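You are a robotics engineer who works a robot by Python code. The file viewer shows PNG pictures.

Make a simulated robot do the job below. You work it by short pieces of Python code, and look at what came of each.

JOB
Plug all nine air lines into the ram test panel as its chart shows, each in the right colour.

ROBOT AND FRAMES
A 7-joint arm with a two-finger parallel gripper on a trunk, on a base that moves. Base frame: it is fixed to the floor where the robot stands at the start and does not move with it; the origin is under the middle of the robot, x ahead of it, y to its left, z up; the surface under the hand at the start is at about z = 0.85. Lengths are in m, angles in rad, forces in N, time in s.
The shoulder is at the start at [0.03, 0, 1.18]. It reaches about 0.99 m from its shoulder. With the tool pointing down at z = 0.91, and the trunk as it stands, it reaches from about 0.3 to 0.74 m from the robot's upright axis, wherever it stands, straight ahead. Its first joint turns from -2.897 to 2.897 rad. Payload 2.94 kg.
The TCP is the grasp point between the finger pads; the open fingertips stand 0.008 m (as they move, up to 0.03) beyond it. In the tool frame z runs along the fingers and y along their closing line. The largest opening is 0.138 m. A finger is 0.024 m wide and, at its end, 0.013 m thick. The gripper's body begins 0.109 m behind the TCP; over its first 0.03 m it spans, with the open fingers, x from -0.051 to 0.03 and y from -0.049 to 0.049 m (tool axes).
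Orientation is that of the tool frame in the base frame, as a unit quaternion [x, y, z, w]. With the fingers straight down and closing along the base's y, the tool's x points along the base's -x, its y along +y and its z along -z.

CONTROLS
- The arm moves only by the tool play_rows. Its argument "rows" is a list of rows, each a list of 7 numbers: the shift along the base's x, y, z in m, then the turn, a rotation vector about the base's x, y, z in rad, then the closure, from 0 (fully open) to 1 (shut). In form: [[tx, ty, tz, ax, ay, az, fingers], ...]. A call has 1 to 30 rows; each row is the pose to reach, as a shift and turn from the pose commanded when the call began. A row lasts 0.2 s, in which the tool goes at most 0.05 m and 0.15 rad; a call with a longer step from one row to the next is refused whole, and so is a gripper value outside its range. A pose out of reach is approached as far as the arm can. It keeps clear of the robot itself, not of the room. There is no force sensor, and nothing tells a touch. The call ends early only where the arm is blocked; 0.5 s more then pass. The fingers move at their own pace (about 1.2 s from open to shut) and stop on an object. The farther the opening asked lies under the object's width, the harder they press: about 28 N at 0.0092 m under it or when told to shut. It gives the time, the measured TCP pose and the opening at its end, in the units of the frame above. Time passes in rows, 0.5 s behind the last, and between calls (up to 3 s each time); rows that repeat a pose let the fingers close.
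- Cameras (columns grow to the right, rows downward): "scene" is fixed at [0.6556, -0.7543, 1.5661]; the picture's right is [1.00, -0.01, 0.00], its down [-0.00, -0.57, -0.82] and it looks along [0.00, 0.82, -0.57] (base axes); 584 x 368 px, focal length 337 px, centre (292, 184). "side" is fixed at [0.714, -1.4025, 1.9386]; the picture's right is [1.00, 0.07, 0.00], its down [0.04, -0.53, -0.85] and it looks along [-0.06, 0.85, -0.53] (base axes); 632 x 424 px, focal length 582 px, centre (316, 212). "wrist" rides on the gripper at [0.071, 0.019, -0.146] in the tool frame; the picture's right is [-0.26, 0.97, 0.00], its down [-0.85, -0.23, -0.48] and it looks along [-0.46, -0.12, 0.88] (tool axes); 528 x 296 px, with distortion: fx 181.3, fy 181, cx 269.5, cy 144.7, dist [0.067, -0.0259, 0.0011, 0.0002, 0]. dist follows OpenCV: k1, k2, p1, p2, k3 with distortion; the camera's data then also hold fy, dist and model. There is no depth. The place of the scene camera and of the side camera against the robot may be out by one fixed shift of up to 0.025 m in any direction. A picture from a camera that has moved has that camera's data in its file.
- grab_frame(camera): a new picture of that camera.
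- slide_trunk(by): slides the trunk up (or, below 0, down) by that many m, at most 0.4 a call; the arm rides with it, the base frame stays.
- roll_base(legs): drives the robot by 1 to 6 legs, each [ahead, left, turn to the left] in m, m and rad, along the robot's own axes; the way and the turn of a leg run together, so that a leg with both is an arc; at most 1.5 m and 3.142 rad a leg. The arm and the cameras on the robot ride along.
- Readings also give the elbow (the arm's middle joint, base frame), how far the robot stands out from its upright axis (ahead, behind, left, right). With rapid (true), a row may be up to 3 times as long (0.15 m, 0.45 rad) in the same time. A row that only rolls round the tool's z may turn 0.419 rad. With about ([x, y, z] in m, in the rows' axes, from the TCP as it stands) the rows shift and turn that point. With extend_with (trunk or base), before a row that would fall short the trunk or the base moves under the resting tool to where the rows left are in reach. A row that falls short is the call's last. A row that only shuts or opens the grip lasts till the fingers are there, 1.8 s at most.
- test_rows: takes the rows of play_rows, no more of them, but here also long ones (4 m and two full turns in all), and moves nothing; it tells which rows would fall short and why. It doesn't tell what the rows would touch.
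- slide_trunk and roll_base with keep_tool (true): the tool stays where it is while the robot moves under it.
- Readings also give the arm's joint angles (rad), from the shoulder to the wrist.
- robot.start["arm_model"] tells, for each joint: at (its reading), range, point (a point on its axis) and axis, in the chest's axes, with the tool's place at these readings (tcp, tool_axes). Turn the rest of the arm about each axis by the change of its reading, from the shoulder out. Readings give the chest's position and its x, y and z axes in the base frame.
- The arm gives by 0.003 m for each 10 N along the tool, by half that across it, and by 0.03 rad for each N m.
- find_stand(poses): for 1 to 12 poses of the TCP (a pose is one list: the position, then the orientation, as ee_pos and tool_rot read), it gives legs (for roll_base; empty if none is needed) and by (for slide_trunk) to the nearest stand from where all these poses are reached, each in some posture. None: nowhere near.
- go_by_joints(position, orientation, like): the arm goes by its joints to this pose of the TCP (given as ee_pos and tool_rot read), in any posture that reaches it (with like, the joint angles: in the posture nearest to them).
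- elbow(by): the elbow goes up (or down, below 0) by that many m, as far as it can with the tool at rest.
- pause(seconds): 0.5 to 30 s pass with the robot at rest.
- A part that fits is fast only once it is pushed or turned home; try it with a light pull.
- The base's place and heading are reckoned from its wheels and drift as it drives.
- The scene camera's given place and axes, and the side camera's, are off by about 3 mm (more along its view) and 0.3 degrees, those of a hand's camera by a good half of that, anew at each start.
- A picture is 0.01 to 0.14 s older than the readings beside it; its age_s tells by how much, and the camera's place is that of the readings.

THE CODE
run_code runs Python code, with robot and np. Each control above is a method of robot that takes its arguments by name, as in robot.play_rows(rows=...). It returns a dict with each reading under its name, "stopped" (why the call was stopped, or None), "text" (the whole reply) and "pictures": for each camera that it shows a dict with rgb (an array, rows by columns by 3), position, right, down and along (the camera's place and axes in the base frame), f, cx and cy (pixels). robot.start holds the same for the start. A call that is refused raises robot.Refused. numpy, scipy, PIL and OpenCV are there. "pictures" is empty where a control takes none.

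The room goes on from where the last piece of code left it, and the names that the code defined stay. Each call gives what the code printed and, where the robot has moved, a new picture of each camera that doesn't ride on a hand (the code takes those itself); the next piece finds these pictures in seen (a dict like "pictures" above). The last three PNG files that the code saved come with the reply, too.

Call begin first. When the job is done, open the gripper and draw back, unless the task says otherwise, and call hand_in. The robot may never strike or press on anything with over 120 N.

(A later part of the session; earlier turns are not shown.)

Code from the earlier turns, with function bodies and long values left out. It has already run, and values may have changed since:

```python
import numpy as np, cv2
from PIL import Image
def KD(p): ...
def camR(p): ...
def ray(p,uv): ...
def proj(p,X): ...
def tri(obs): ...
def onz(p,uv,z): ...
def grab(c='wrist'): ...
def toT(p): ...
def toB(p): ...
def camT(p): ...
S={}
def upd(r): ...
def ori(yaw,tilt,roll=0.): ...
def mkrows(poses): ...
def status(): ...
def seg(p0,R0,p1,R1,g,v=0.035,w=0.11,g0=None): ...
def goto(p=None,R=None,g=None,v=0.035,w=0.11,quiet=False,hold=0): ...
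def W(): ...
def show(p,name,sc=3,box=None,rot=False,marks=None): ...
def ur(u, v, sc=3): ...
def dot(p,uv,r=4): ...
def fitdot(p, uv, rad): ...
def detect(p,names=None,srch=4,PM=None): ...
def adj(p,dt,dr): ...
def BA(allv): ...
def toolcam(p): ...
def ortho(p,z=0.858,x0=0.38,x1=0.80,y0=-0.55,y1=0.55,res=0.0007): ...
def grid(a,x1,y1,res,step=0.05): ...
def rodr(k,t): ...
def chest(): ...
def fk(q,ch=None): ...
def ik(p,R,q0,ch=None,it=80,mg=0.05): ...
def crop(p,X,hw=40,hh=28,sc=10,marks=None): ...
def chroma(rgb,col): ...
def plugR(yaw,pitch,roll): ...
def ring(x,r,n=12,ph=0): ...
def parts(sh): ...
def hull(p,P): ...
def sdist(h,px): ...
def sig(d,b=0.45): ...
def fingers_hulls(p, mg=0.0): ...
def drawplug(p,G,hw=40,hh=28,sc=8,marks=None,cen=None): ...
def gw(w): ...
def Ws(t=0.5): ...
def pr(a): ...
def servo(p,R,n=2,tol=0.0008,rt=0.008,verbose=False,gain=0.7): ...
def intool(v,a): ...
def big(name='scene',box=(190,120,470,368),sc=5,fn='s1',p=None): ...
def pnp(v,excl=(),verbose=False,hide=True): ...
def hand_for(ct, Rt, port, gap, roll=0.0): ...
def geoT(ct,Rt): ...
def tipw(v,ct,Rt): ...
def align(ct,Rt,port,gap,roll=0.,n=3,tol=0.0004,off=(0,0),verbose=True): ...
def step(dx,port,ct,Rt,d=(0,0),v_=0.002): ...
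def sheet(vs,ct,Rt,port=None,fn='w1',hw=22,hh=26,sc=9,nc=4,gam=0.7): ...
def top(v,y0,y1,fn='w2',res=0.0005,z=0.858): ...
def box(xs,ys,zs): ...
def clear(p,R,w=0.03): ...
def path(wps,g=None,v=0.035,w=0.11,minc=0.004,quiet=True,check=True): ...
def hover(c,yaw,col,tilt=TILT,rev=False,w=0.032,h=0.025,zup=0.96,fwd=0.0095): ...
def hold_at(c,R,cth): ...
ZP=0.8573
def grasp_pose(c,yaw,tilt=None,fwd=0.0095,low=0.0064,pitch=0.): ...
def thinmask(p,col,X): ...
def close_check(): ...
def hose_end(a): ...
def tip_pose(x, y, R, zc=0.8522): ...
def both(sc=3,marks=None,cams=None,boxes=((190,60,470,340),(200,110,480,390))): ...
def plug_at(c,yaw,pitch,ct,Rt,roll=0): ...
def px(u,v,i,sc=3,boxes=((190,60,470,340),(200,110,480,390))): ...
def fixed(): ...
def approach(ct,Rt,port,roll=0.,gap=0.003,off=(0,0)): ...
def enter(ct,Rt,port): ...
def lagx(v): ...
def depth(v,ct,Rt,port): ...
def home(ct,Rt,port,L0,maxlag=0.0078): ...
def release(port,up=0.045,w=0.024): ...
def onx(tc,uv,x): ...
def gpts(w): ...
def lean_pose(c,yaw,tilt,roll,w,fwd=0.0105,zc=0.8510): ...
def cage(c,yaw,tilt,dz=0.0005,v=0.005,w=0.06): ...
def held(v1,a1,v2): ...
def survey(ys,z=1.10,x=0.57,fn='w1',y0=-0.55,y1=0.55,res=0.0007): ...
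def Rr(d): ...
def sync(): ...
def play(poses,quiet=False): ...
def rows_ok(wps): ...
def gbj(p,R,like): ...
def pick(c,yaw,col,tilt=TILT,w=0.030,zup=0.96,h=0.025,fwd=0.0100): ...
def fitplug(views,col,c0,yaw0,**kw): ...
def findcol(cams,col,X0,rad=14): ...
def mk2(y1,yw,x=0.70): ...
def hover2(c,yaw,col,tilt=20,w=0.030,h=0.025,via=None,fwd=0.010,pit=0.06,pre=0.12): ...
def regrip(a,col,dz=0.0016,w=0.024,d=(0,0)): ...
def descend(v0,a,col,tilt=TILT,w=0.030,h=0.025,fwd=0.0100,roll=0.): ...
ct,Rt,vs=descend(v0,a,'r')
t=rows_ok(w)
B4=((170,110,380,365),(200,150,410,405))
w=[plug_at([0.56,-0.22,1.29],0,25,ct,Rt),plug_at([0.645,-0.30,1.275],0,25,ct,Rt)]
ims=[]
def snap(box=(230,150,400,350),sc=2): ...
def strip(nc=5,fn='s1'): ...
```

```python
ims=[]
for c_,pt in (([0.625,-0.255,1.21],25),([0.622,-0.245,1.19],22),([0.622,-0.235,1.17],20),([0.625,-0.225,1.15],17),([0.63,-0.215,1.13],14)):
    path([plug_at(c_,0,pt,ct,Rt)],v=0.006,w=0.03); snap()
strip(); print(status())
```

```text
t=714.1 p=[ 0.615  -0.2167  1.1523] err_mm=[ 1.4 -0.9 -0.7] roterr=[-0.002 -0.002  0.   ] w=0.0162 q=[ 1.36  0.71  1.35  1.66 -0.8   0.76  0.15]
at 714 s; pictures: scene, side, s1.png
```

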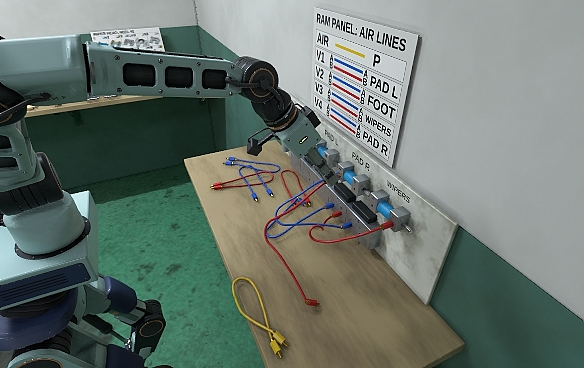

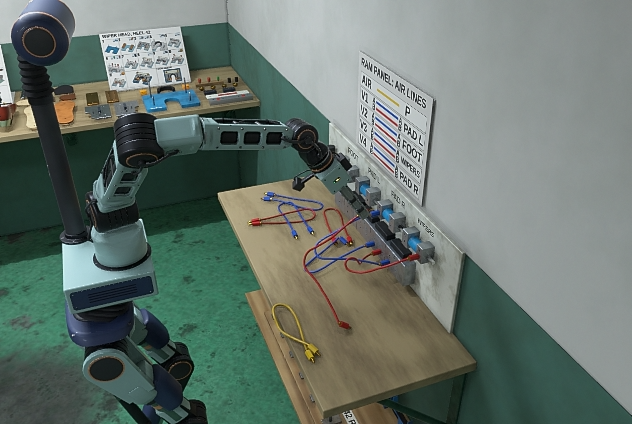

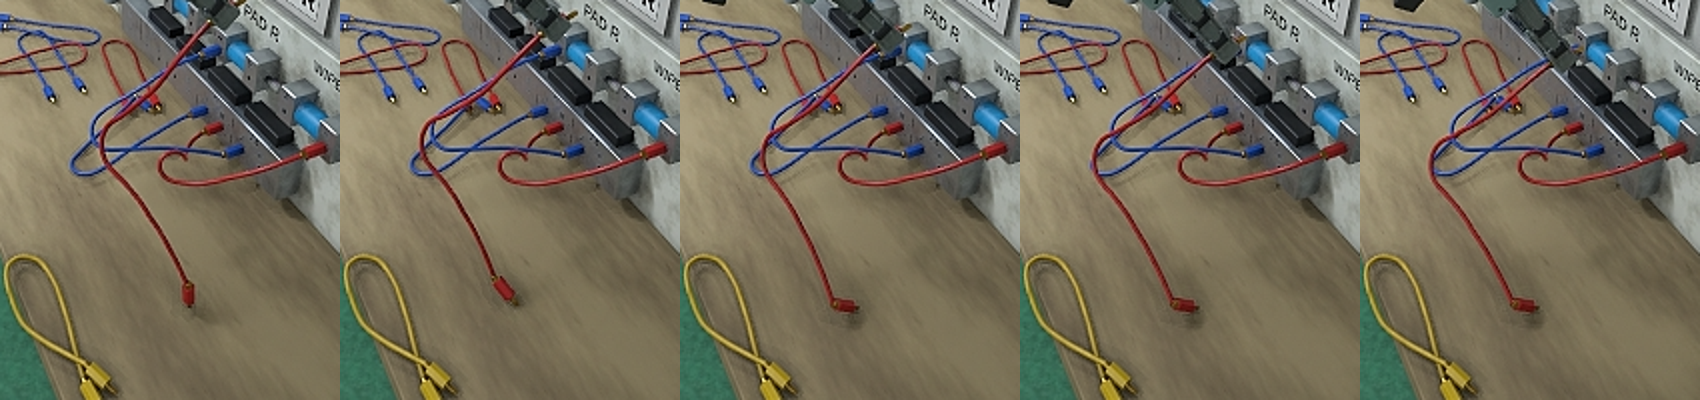

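```python
ims=[]
for c_,pt in (([0.635,-0.20,1.10],10),([0.645,-0.18,1.07],5),([0.665,-0.16,1.04],0),([0.69,-0.151,1.0245],0),([0.712,-0.151,1.0245],0)):
    path([plug_at(c_,0,pt,ct,Rt)],v=0.008,w=0.04); snap()
strip(); print(status()); v=Ws(); show(v,'w2',rot=True,sc=2); sheet([v],ct,Rt,hw=30,hh=34)
```

```text
t=722.1 p=[ 0.7027 -0.1528  1.0485] err_mm=[ 1.1 -1.  -2.3] roterr=[ 0.001 -0.002 -0.003] w=0.0162 q=[ 0.8   0.95  1.04  1.25 -0.88  1.02  0.23]
at 723 s; pictures: scene, side, s1.png, w2.png, w1.png
```

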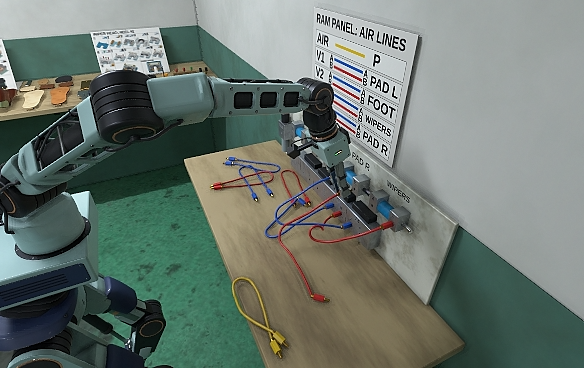

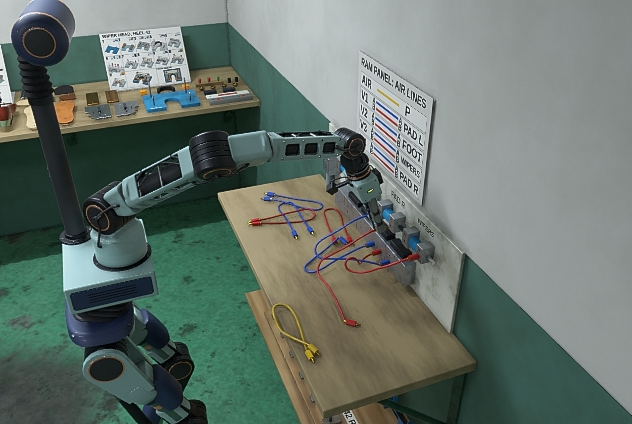

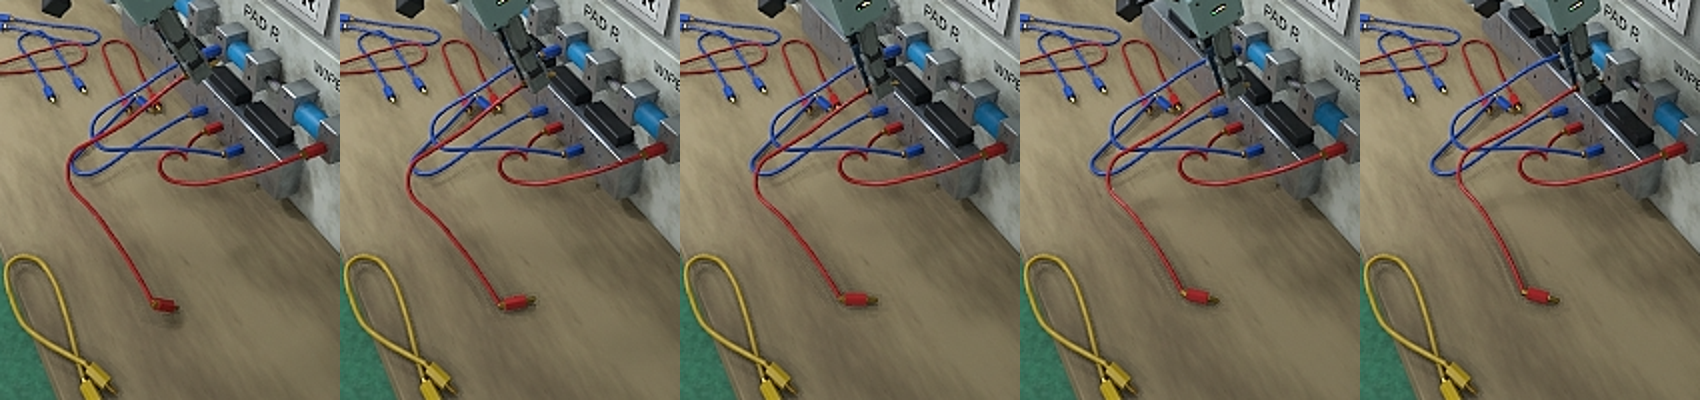

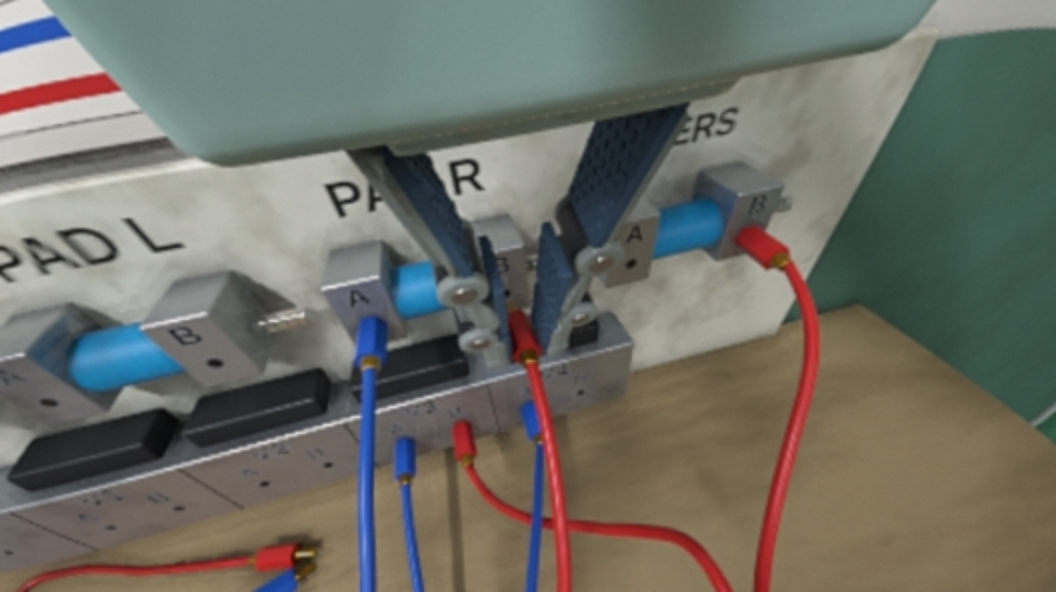

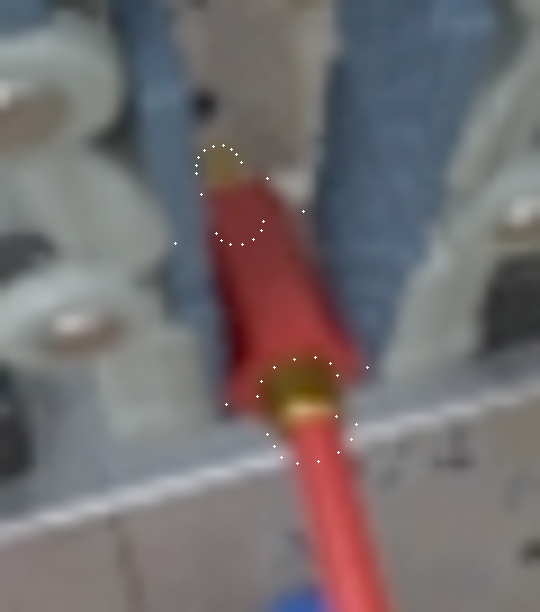

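```python
def plug_in(port,ct,Rt,roll=0.):
    v=approach(ct,Rt,port,roll); L0=lagx(v); vs=[v]+enter(ct,Rt,port); ok=False
    if depth(vs[-1],ct,Rt,port)>0.002:
        vs2,d1,d2=home(ct,Rt,port,L0); vs+=vs2[-1:]; ok=d2>0.0115
    sheet(vs,ct,Rt,port); print('OK' if ok else 'NOT SEATED'); return ok
port='RB'; ok=plug_in(port,ct,Rt)
```

```text
clear at home (0.0016, 'tip')
   align 5 [-0.53 -0.91 -0.09] [-0.005  0.002  0.001]
   align 5 [ 0.19  0.29 -0.25] [-0.005  0.003  0.002]
   step 5 tip-port [ 0.7 -0.5  0.1] lag [ 1.8 -0.7 -0.4] rot [ 0.004 -0.002 -0.001] w 0.0162
   step 4 tip-port [3.2 0.1 0.1] lag [ 0.8 -0.3 -0.2] rot [0.006 0.002 0.002] w 0.0162
   step 6 tip-port [5.7 0.1 0.2] lag [ 0.8 -0.2 -0.2] rot [ 0.005  0.001 -0.001] w 0.0162
   step 7 tip-port [ 7.  -0.   0.1] lag [-0.3 -0.3 -0.1] rot [ 0.006  0.004 -0.001] w 0.0162
   step 6 tip-port [ 8.1 -0.   0.1] lag [-1.5 -0.4  0.1] rot [0.007 0.009 0.001] w 0.0162
   step 5 tip-port [9. 0. 0.] lag [-3.1 -0.4  0.1] rot [0.007 0.012 0.   ] w 0.0162
   step 5 tip-port [12.8  0.   0.1] lag [-1.9 -0.3  0. ] rot [ 0.006  0.009 -0.   ] w 0.0162
   step 5 tip-port [13.3  0.   0. ] lag [-3.8 -0.3  0.1] rot [ 0.006  0.012 -0.   ] w 0.0162
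   step 6 tip-port [13.2  0.1  0. ] lag [-6.2 -0.2  0.3] rot [ 0.006  0.019 -0.002] w 0.0162
   step 6 tip-port [13.3  0.   0.4] lag [ 3.3 -0.3 -0.1] rot [ 0.006 -0.004 -0.001] w 0.0162
depth pushed 13.2, pulled 13.3, pull lag 1.5
OK
at 739 s; pictures: scene, side, w1.png
```

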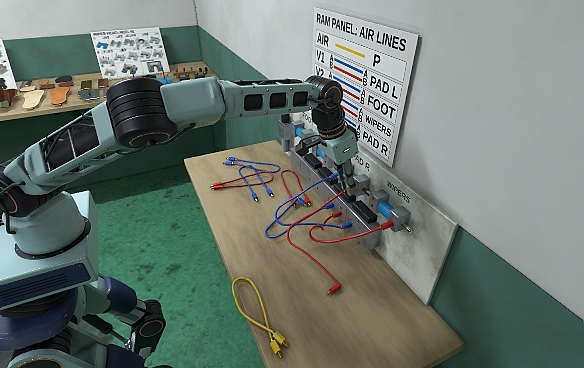

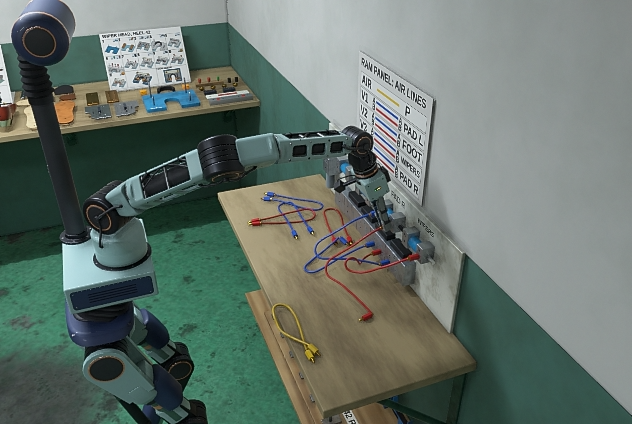

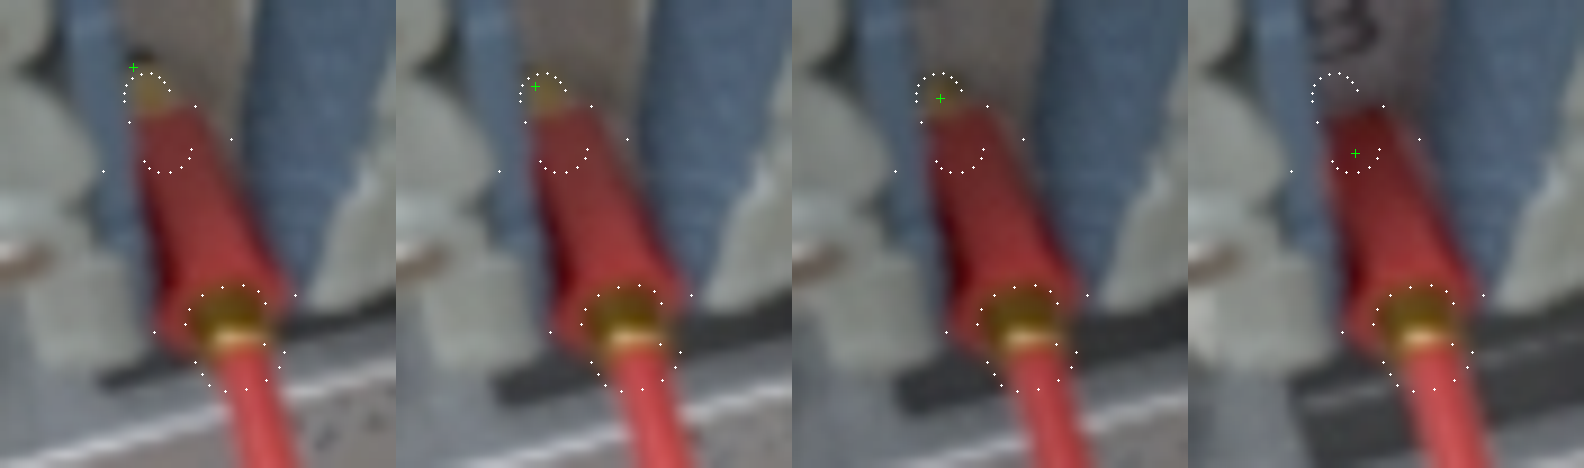

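```python
release(port)
path([([0.66,-0.20,1.12],None),([0.57,-0.30,1.06],ori(-30,5))],v=0.03); goto(g=gw(0.07),quiet=True)
v=pnp(Ws()); show(v,'w1',rot=True,sc=3); top(v,-0.48,-0.05,'w2'); print(status())
```

```text
t=744.8 p=[ 0.5716 -0.3022  1.0602] err_mm=[ 1.6 -2.2  0.2] roterr=[-0.    -0.001 -0.006] w=0.07 q=[ 1.01  0.87  0.95  1.22 -0.73  1.29  0.43]
at 745 s; pictures: scene, side, w1.png, w2.png
```

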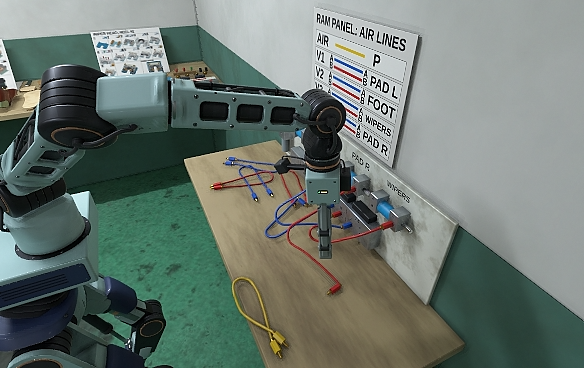

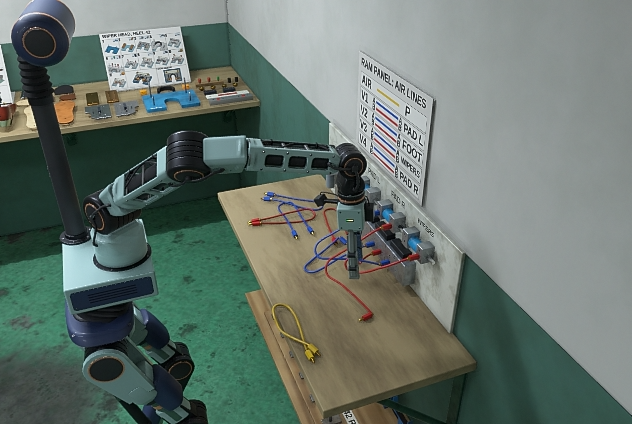

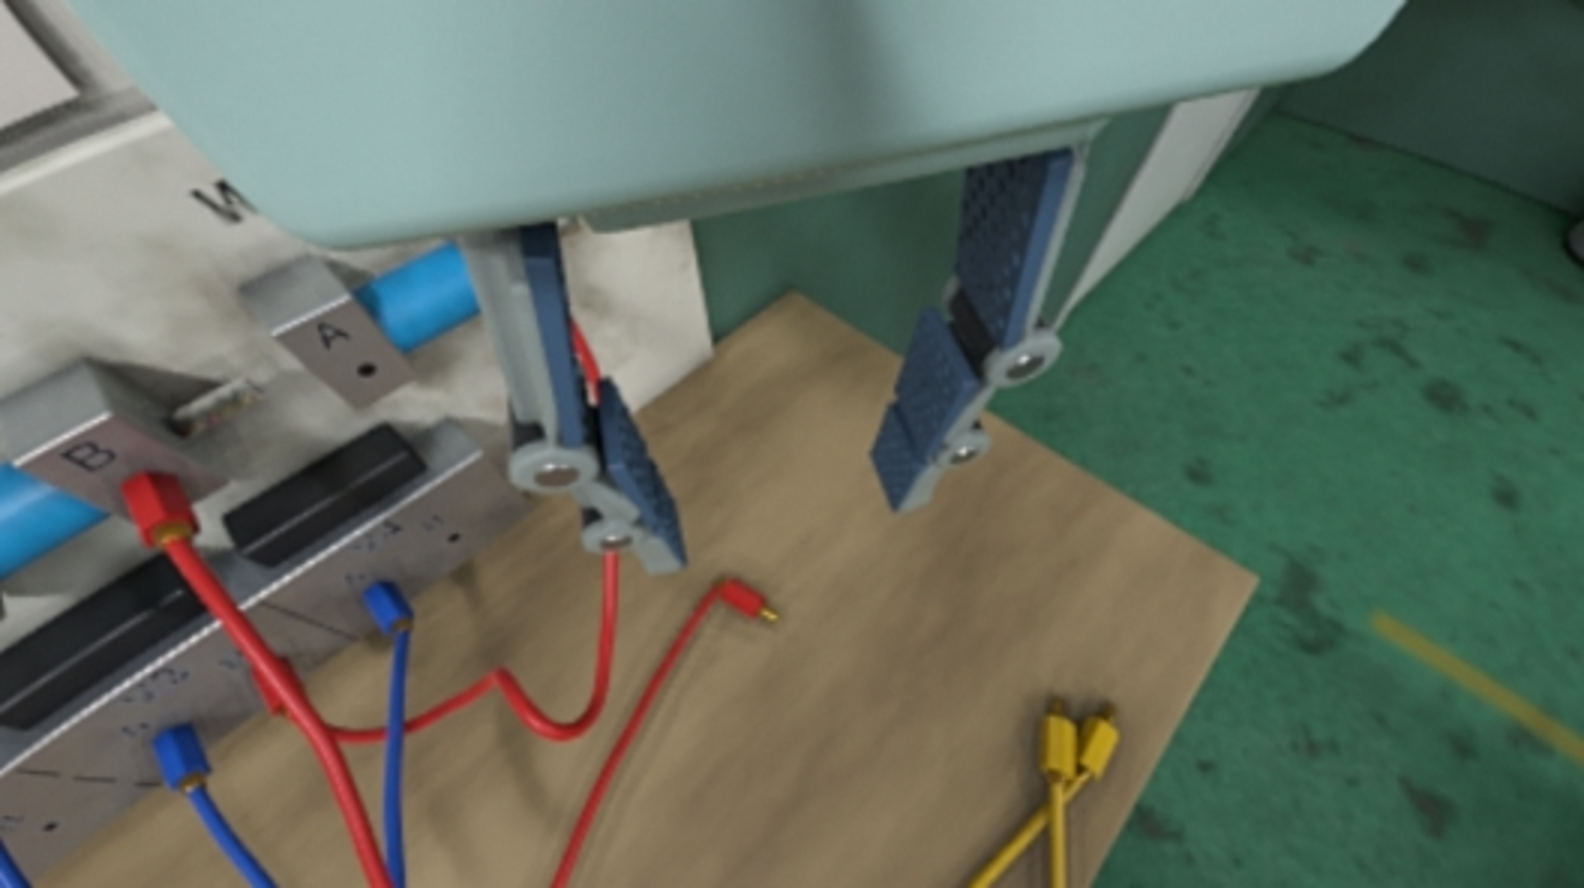

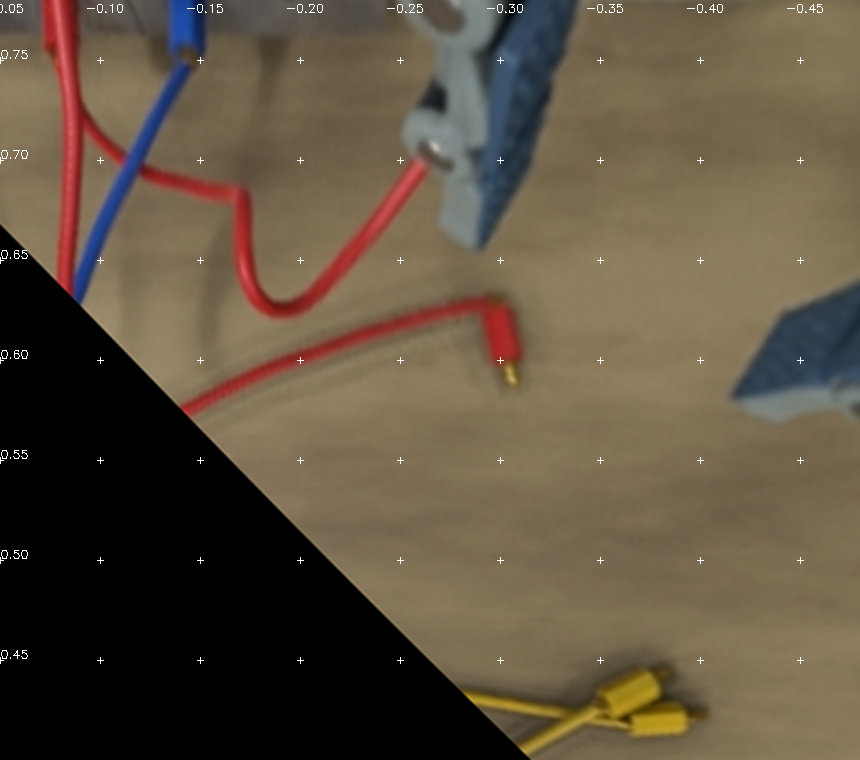

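```python
goto(g=gw(0.028),quiet=True)
c=np.array([0.612,-0.301,ZP]); p,R=grasp_pose(c,12,3,fwd=0.012)
w=[([0.53,-0.32,1.0],R),(p+[-0.06,-0.015,0.028],R),(p+[0,0,0.028],R)]
print(rows_ok(w+[(p,R)])); path(w[:2]); path(w[2:],v=0.012)
v0=Ws(); a,e,G=fitplug([v0],'r',c,-168,sd=(.01,.01,.002,.3,.1,.02),iters=(2.5,1.5,0.8,0.5)); print(pr(a),e,status())
Image.fromarray(drawplug(v0,G,60,45,8)).save('w1.png'); show(v0,'w2',rot=True,sc=2)
```

```text
every row is in reach
c=[ 0.6132 -0.3015  0.8557] ypr=[-167.4    1.9   -0.1] 0.08287760994287702 t=750.1 p=[ 0.6122 -0.3013  0.9114] err_mm=[1.7 0.1 1.9] roterr=[-0.001 -0.002 -0.002] w=0.0277 q=[ 0.92  1.21  0.97  1.08 -0.92  1.21 -0.27]
at 750 s; pictures: scene, side, w1.png, w2.png
```

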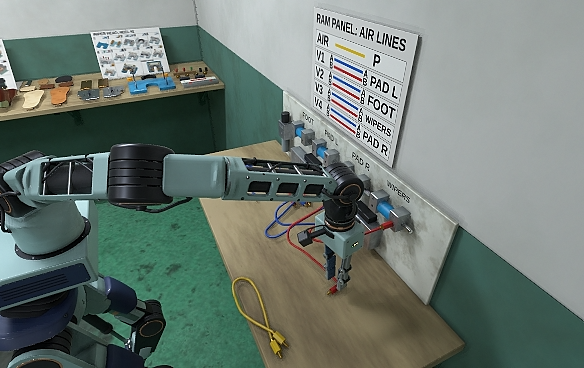

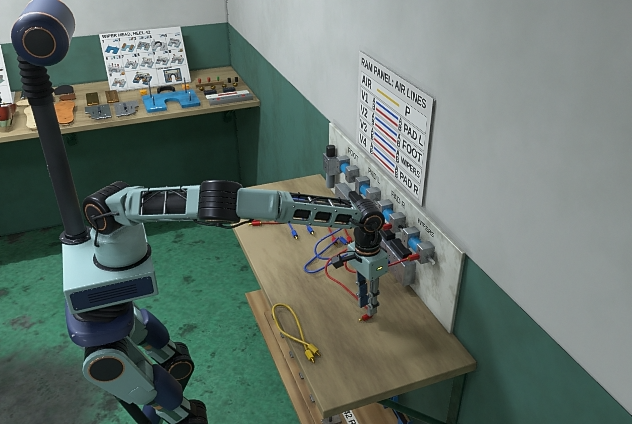

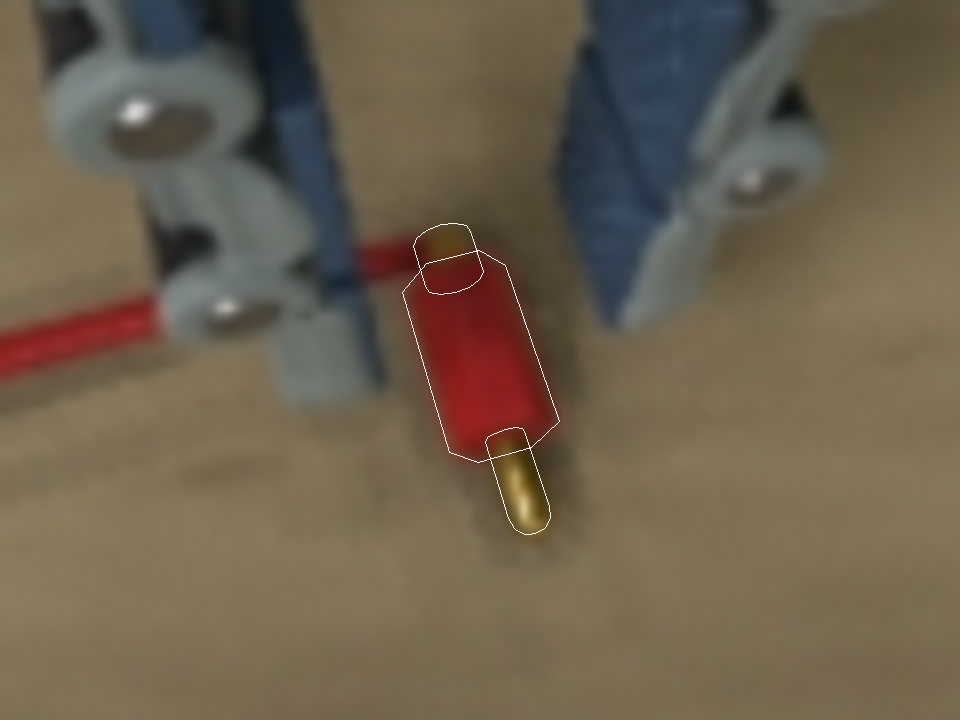

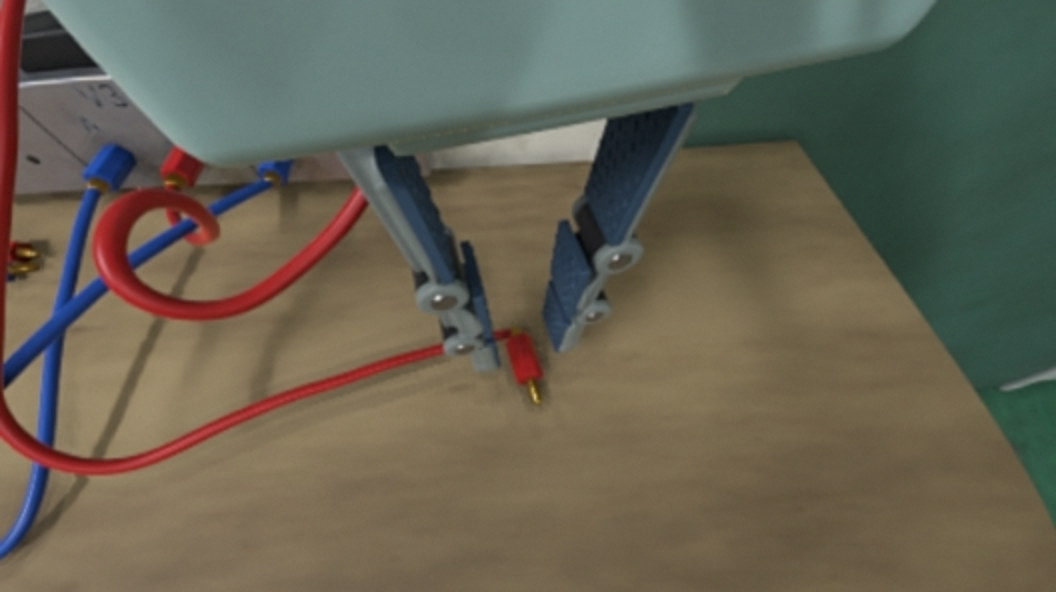

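```python
c=np.array([0.611,-0.3017,ZP]); p,R=grasp_pose(c,12.5,3,fwd=0.012); err=v0['tp']-S['cp']
path([(p-err+[0,0,0.012],R),(p-err+[0,0,0.0012],R)],v=0.012,minc=0.001); v1=servo(p+[0,0,0.0006],R,n=2); print(status())
v2=close_check(); cth=(np.array([0.6128,-0.3015,ZP])-v2['tp'])@v2['tR']; cth[1]=0; print(cth)
def rev_at(H,pyaw,tilt=3,dz=0.002):
    R=ori(pyaw+180,tilt); cc=np.array([H[0]+0.02*np.cos(np.radians(pyaw)),H[1]+0.02*np.sin(np.radians(pyaw)),ZP+dz]); return cc-R@cth,R
w=[rev_at((0.632,-0.297),-167.5),rev_at((0.60,-0.295),-160),rev_at((0.585,-0.29),-100),rev_at((0.585,-0.287),-45),rev_at((0.59,-0.283),-42,dz=0.0005)]
print(rows_ok(w),[clear(p,R,0.03) for p,R in w]); Image.fromarray(np.hstack([crop(v1,c,50,40,8),crop(v2,c,50,40,8)])).save('w1.png')
```

```text
t=752.5 p=[ 0.6096 -0.3016  0.8825] err_mm=[1.7 0.9 0.4] roterr=[ 0.002 -0.004 -0.   ] w=0.0277 q=[ 0.93  1.24  0.96  1.1  -0.95  1.18 -0.26]
closed t=754.8 p=[ 0.6096 -0.3016  0.8824] err_mm=[1.7 0.9 0.3] roterr=[ 0.002 -0.004 -0.   ] w=0.0159 q=[ 0.93  1.24  0.96  1.1  -0.95  1.18 -0.26]
[-0.0016  0.      0.0257]
every row is in reach [(0.0391, 'kn'), (0.0391, 'kn'), (0.0391, 'kn'), (0.0391, 'kn'), (0.0376, 'kn')]
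at 755 s; pictures: scene, side, w1.png
```

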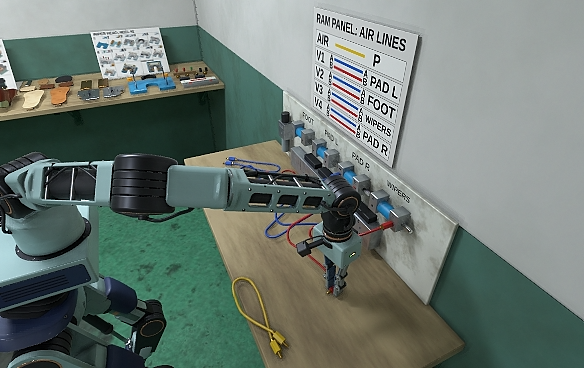

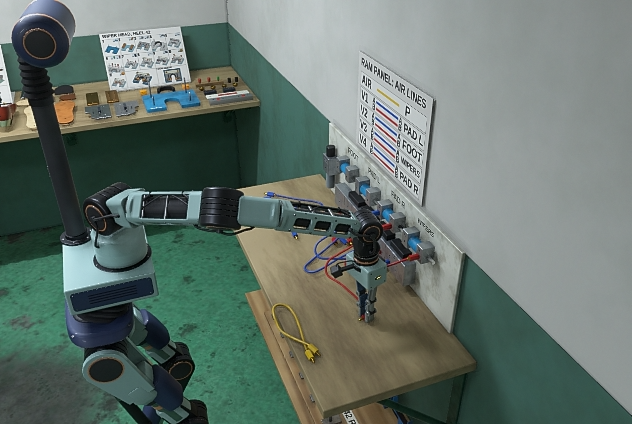

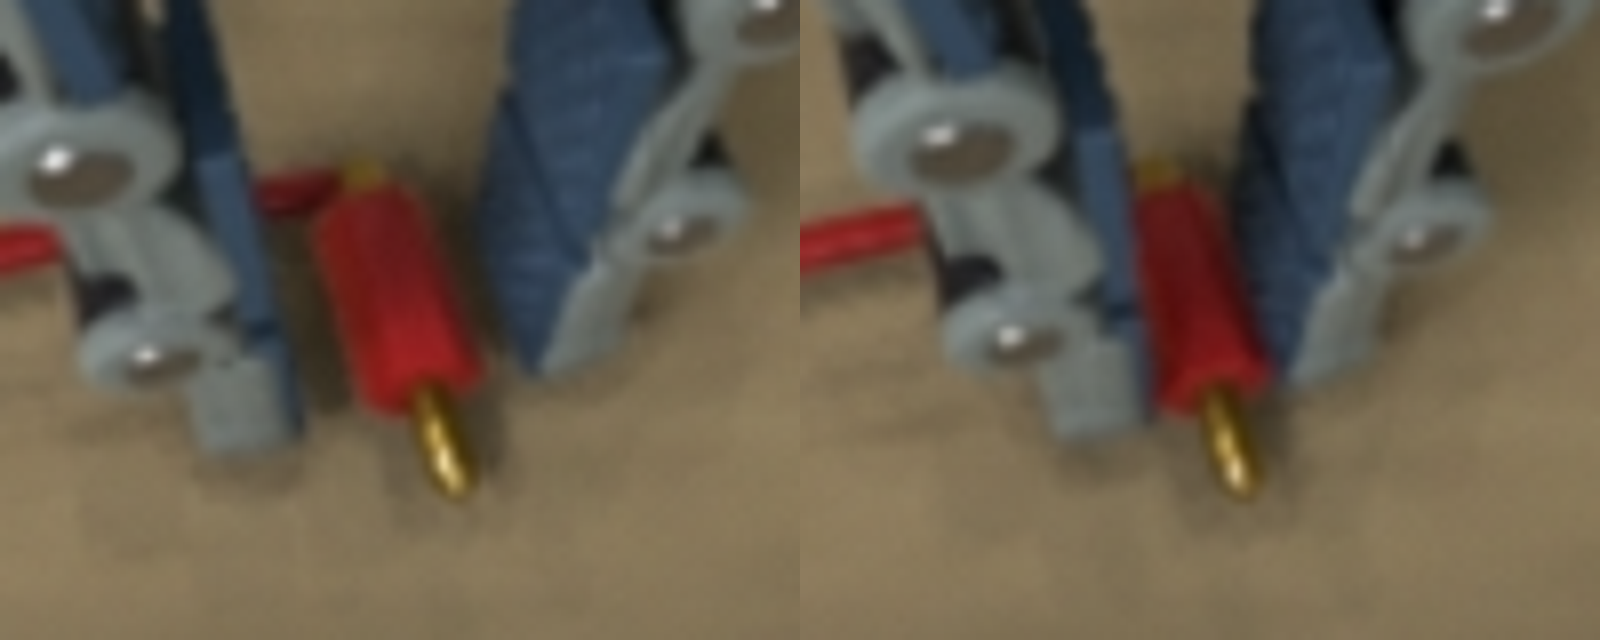

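```python
path(w,v=0.008,w=0.07,minc=0.001); v=Ws(); i1=show(v,None,rot=True,sc=2); print(status())
goto(g=gw(0.021),quiet=True); v=Ws(); i2=show(v,None,rot=True,sc=2)
Image.fromarray(np.vstack([i1,i2])).save('w1.png')
```

```text
t=763.2 p=[ 0.6079 -0.2998  0.8835] err_mm=[ 0.8 -1.5  0.2] roterr=[ 0.004  0.002 -0.006] w=0.0159 q=[ 0.91  1.39  1.19  0.93 -1.16  1.42 -2.45]
at 764 s; pictures: scene, side, w1.png
```

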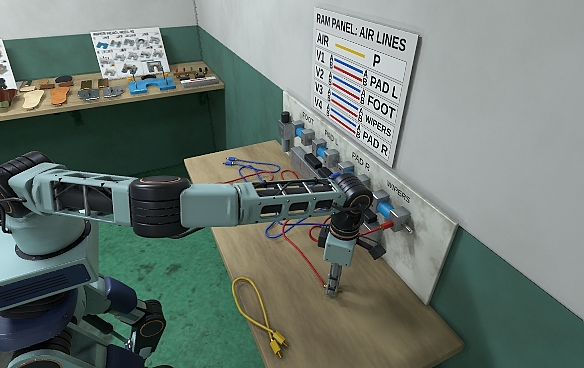

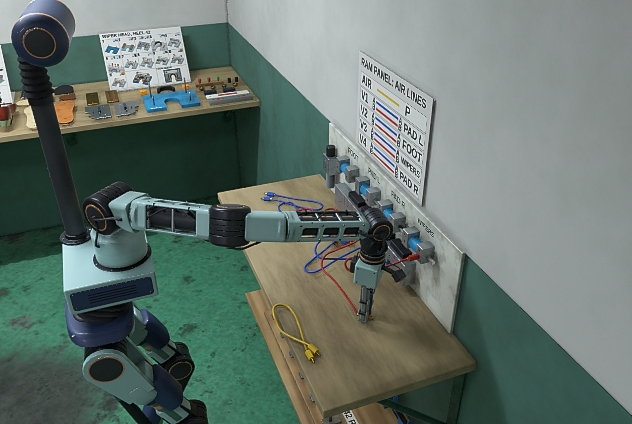

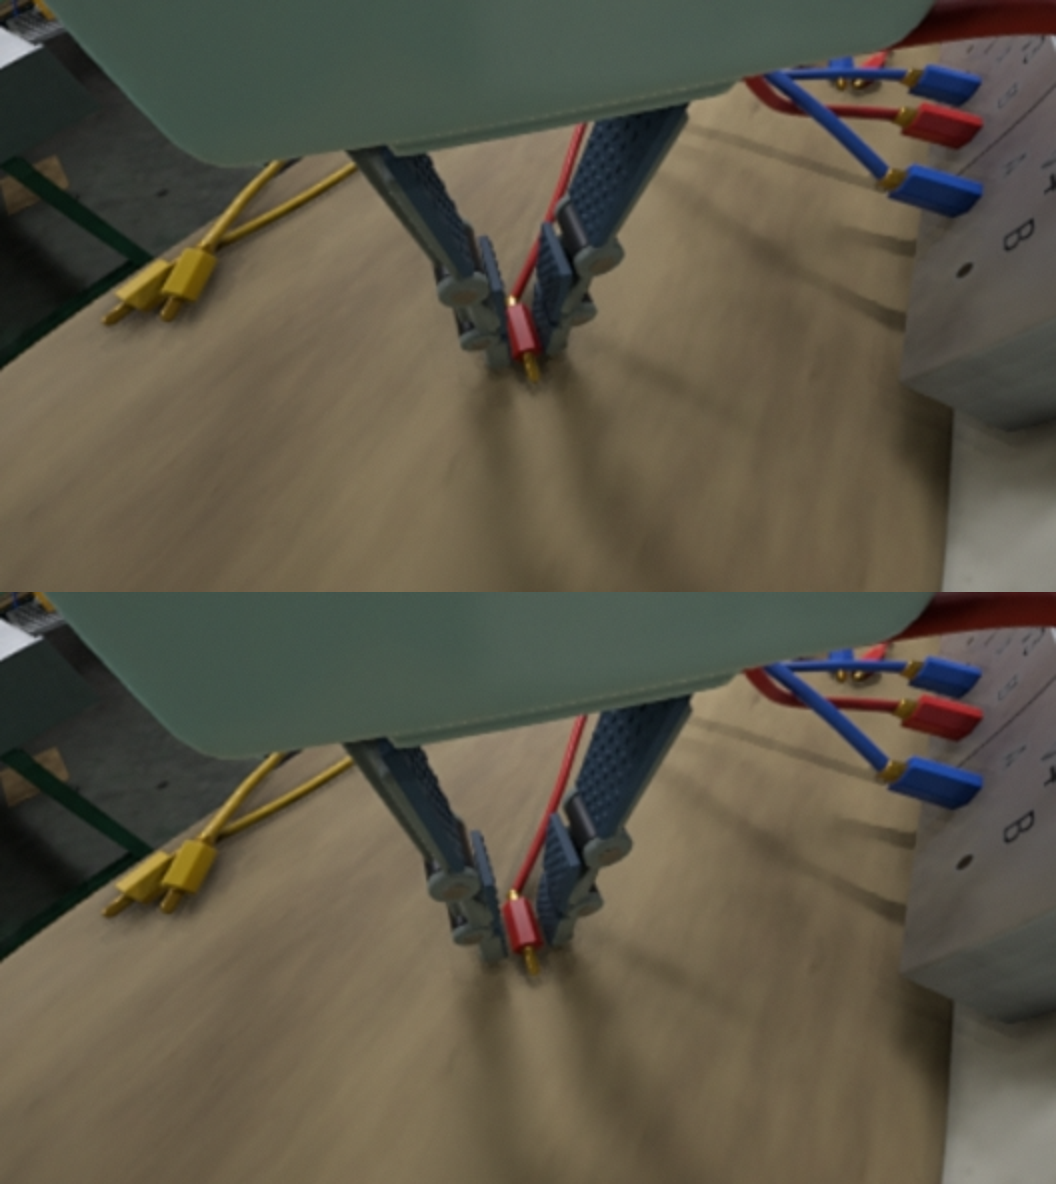

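```python
goto(g=gw(0.028),quiet=True); path([(S['cp']+[0,0,0.025],None)],v=0.008)
path([([0.55,-0.35,0.93],None),([0.53,-0.36,0.95],ori(50,10)),([0.53,-0.35,0.95],ori(-42,20))],v=0.02,w=0.11)
cams=fixed(); c=np.array([0.605,-0.2965,ZP]); B3=((270,230,380,330),(300,260,410,360)); Image.fromarray(both(6,[c],cams,B3)).save('s1.png')
v=Ws(); show(v,'w1',rot=True,sc=2,marks=proj(v,c)); print(status())
```

```text
t=774.0 p=[ 0.5324 -0.3516  0.9501] err_mm=[ 2.4 -1.6  0.1] roterr=[-0.     0.002 -0.005] w=0.0275 q=[ 1.08  0.76  0.69  1.69 -0.92  0.64  0.83]
at 774 s; pictures: scene, side, s1.png, w1.png
```

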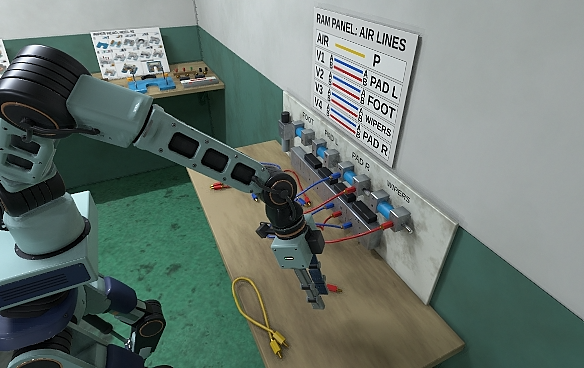

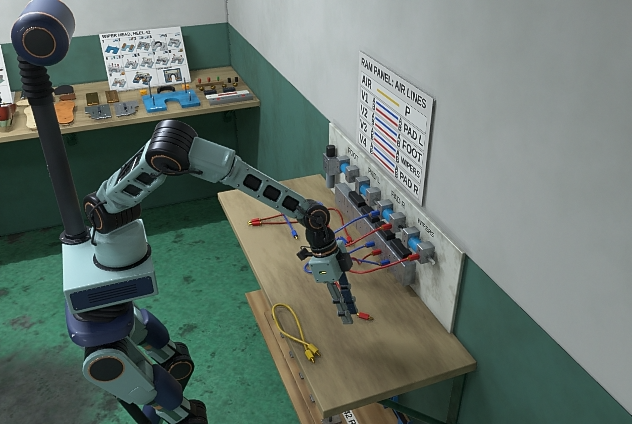

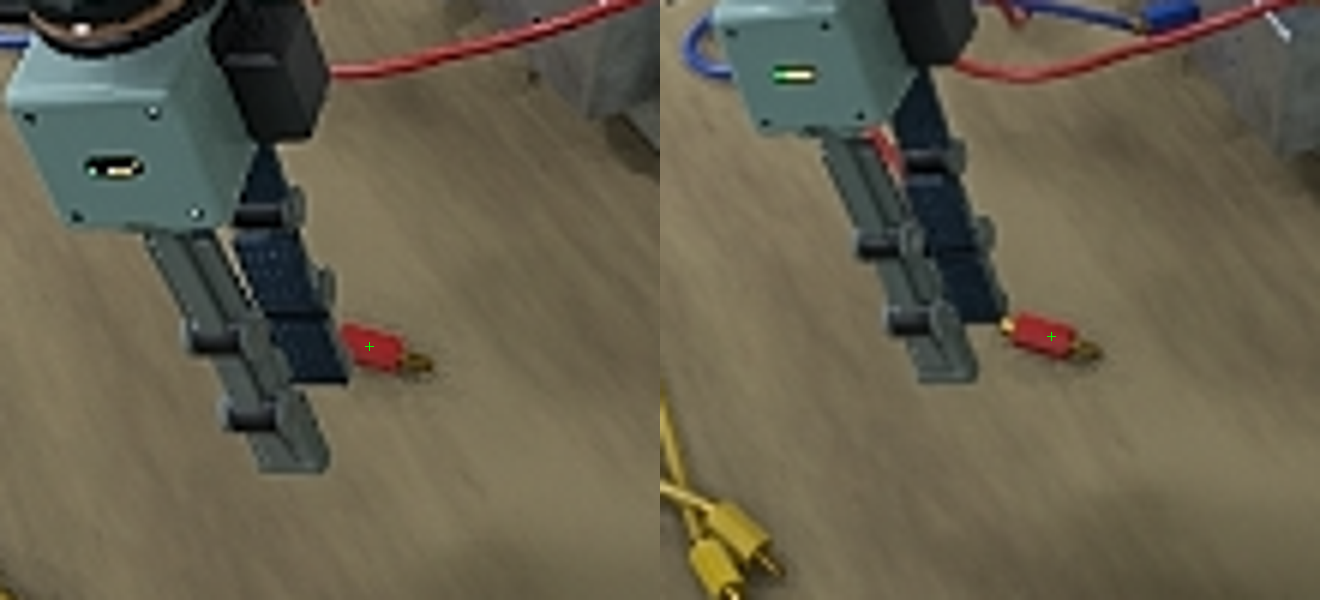

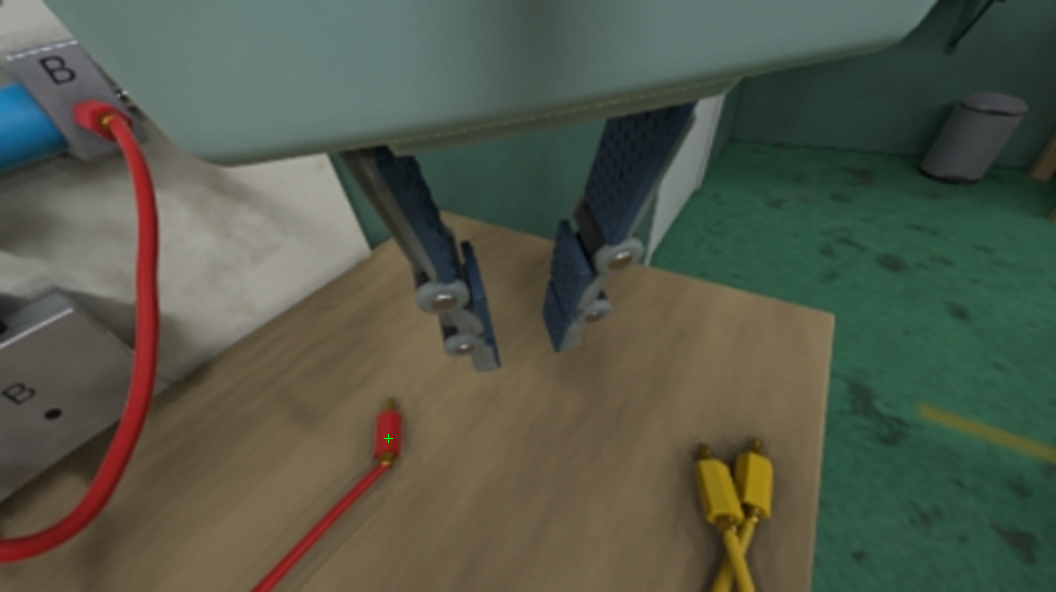

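```python
c=np.array([0.606,-0.2975,ZP]); p,R=grasp_pose(c,-42,20,fwd=0.01)
v0,a,G=hover2(c,-42,'r',via=[(p+[-0.03,-0.035,0.028],R)],pre=0.001)
if np.linalg.norm(a[:2]-c[:2])<0.01 and abs(np.degrees(a[3])+42)<15:
    ct,Rt,vs=descend(v0,a,'r'); print(ct); sheet(vs[1:],ct,Rt,hw=30,hh=34)
```

```text
clear at grasp (0.0334, 'kn')
c=[ 0.6065 -0.2956  0.8573] ypr=[-43.7  -0.    0.1] 0.073 t=777.0 p=[ 0.6001 -0.2895  0.9065] err_mm=[ 2.7  0.3 -1.7] roterr=[ 0.002  0.001 -0.004] w=0.0296 q=[ 0.84  0.88  0.61  1.58 -1.    0.65  1.02]
low c=[ 0.6048 -0.2955  0.8573] ypr=[-43.4  -0.    0.2] 0.096 corner z 0.8509 [-0.0014 -0.0006  0.028 ]
closed t=782.7 p=[ 0.5965 -0.2876  0.8823] err_mm=[ 0.1 -0.9  0.1] roterr=[0.005 0.002 0.002] w=0.0161 q=[ 0.8   0.91  0.56  1.58 -1.03  0.61  1.09]
[-0.0014  0.0008  0.028 ]
at 783 s; pictures: scene, side, w2.png, w1.png
```

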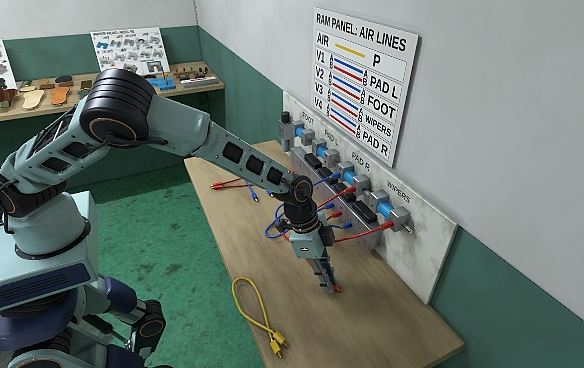

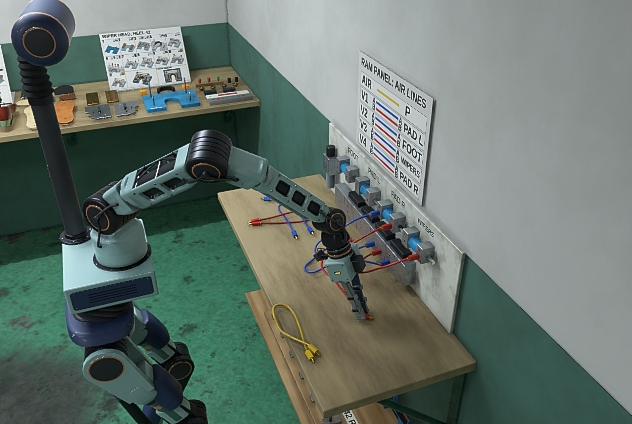

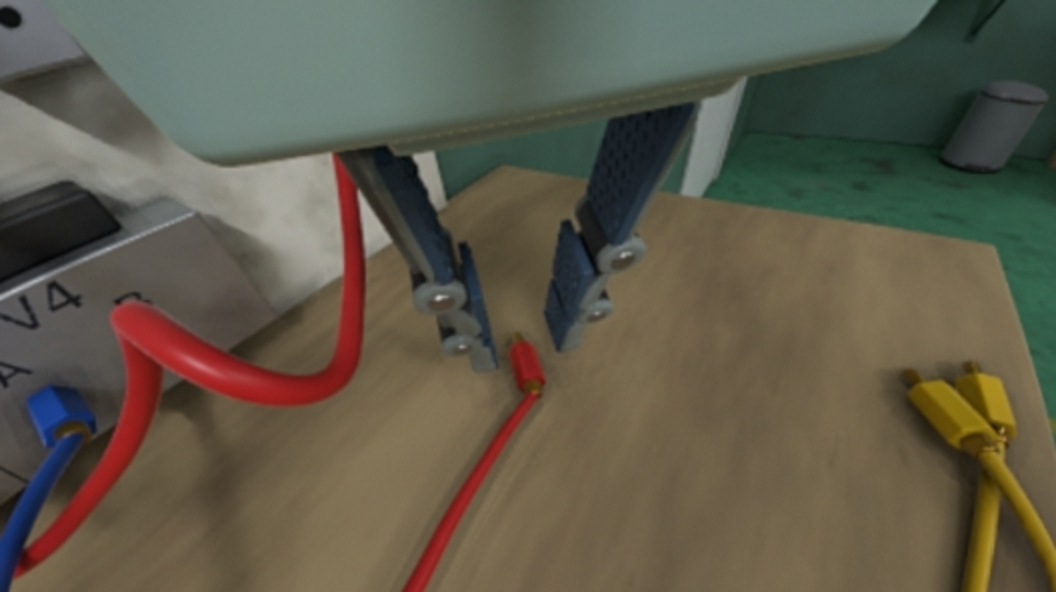

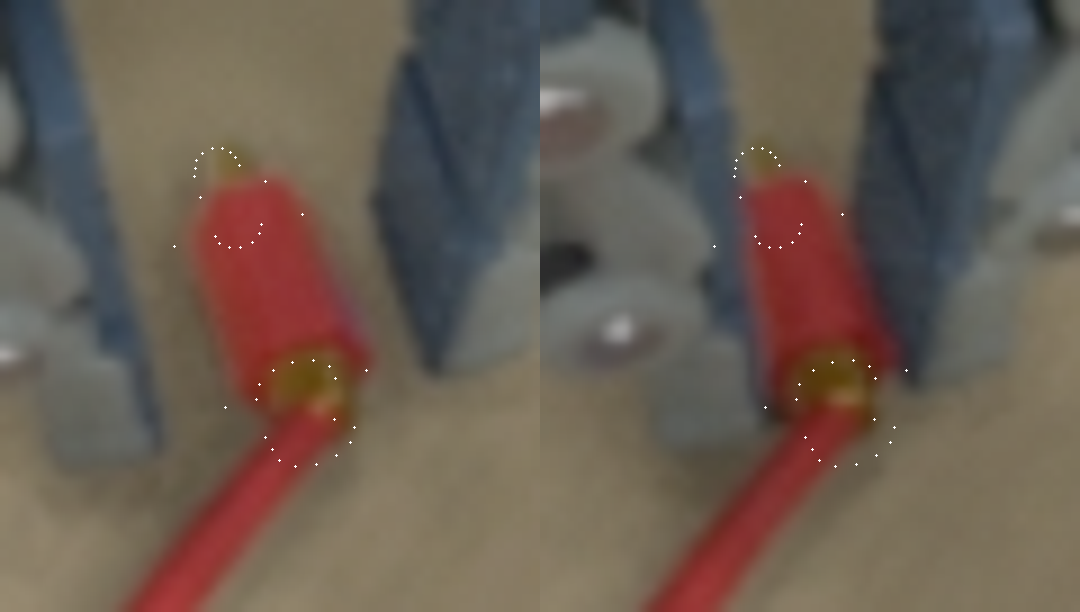

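```python
ro=8
w=[plug_at([0.60,-0.295,0.87],-43,0,ct,Rt),plug_at([0.565,-0.29,0.90],-35,0,ct,Rt),plug_at([0.555,-0.26,1.0],-20,0,ct,Rt),plug_at([0.61,-0.225,1.025],-5,0,ct,Rt,ro),plug_at([0.70,-0.21,1.0],0,0,ct,Rt,ro),plug_at([0.712,-0.203,0.9017],0,0,ct,Rt,ro)]
print(rows_ok(w),[clear(p,R,0.016) for p,R in w]); path(w,v=0.015,w=0.08); v=Ws(); print(status()); show(v,'w2',rot=True,sc=3); sheet([v],ct,Rt,hw=30,hh=34)
B3=((250,160,420,300),(290,200,460,340)); Image.fromarray(both(4,None,None,B3)).save('s1.png')
```

```text
every row is in reach [(0.0461, 'kn'), (0.0761, 'kn'), (0.1761, 'kn'), (0.1272, 'tip'), (0.0388, 'tip'), (0.0268, 'tip')]
t=790.5 p=[ 0.7031 -0.2072  0.9285] err_mm=[1.9 0.2 1.3] roterr=[ 0.002 -0.003 -0.003] w=0.0161 q=[ 0.87  1.18  0.97  1.18 -0.8   0.87  0.04]
at 790 s; pictures: scene, side, w2.png, w1.png, s1.png
```

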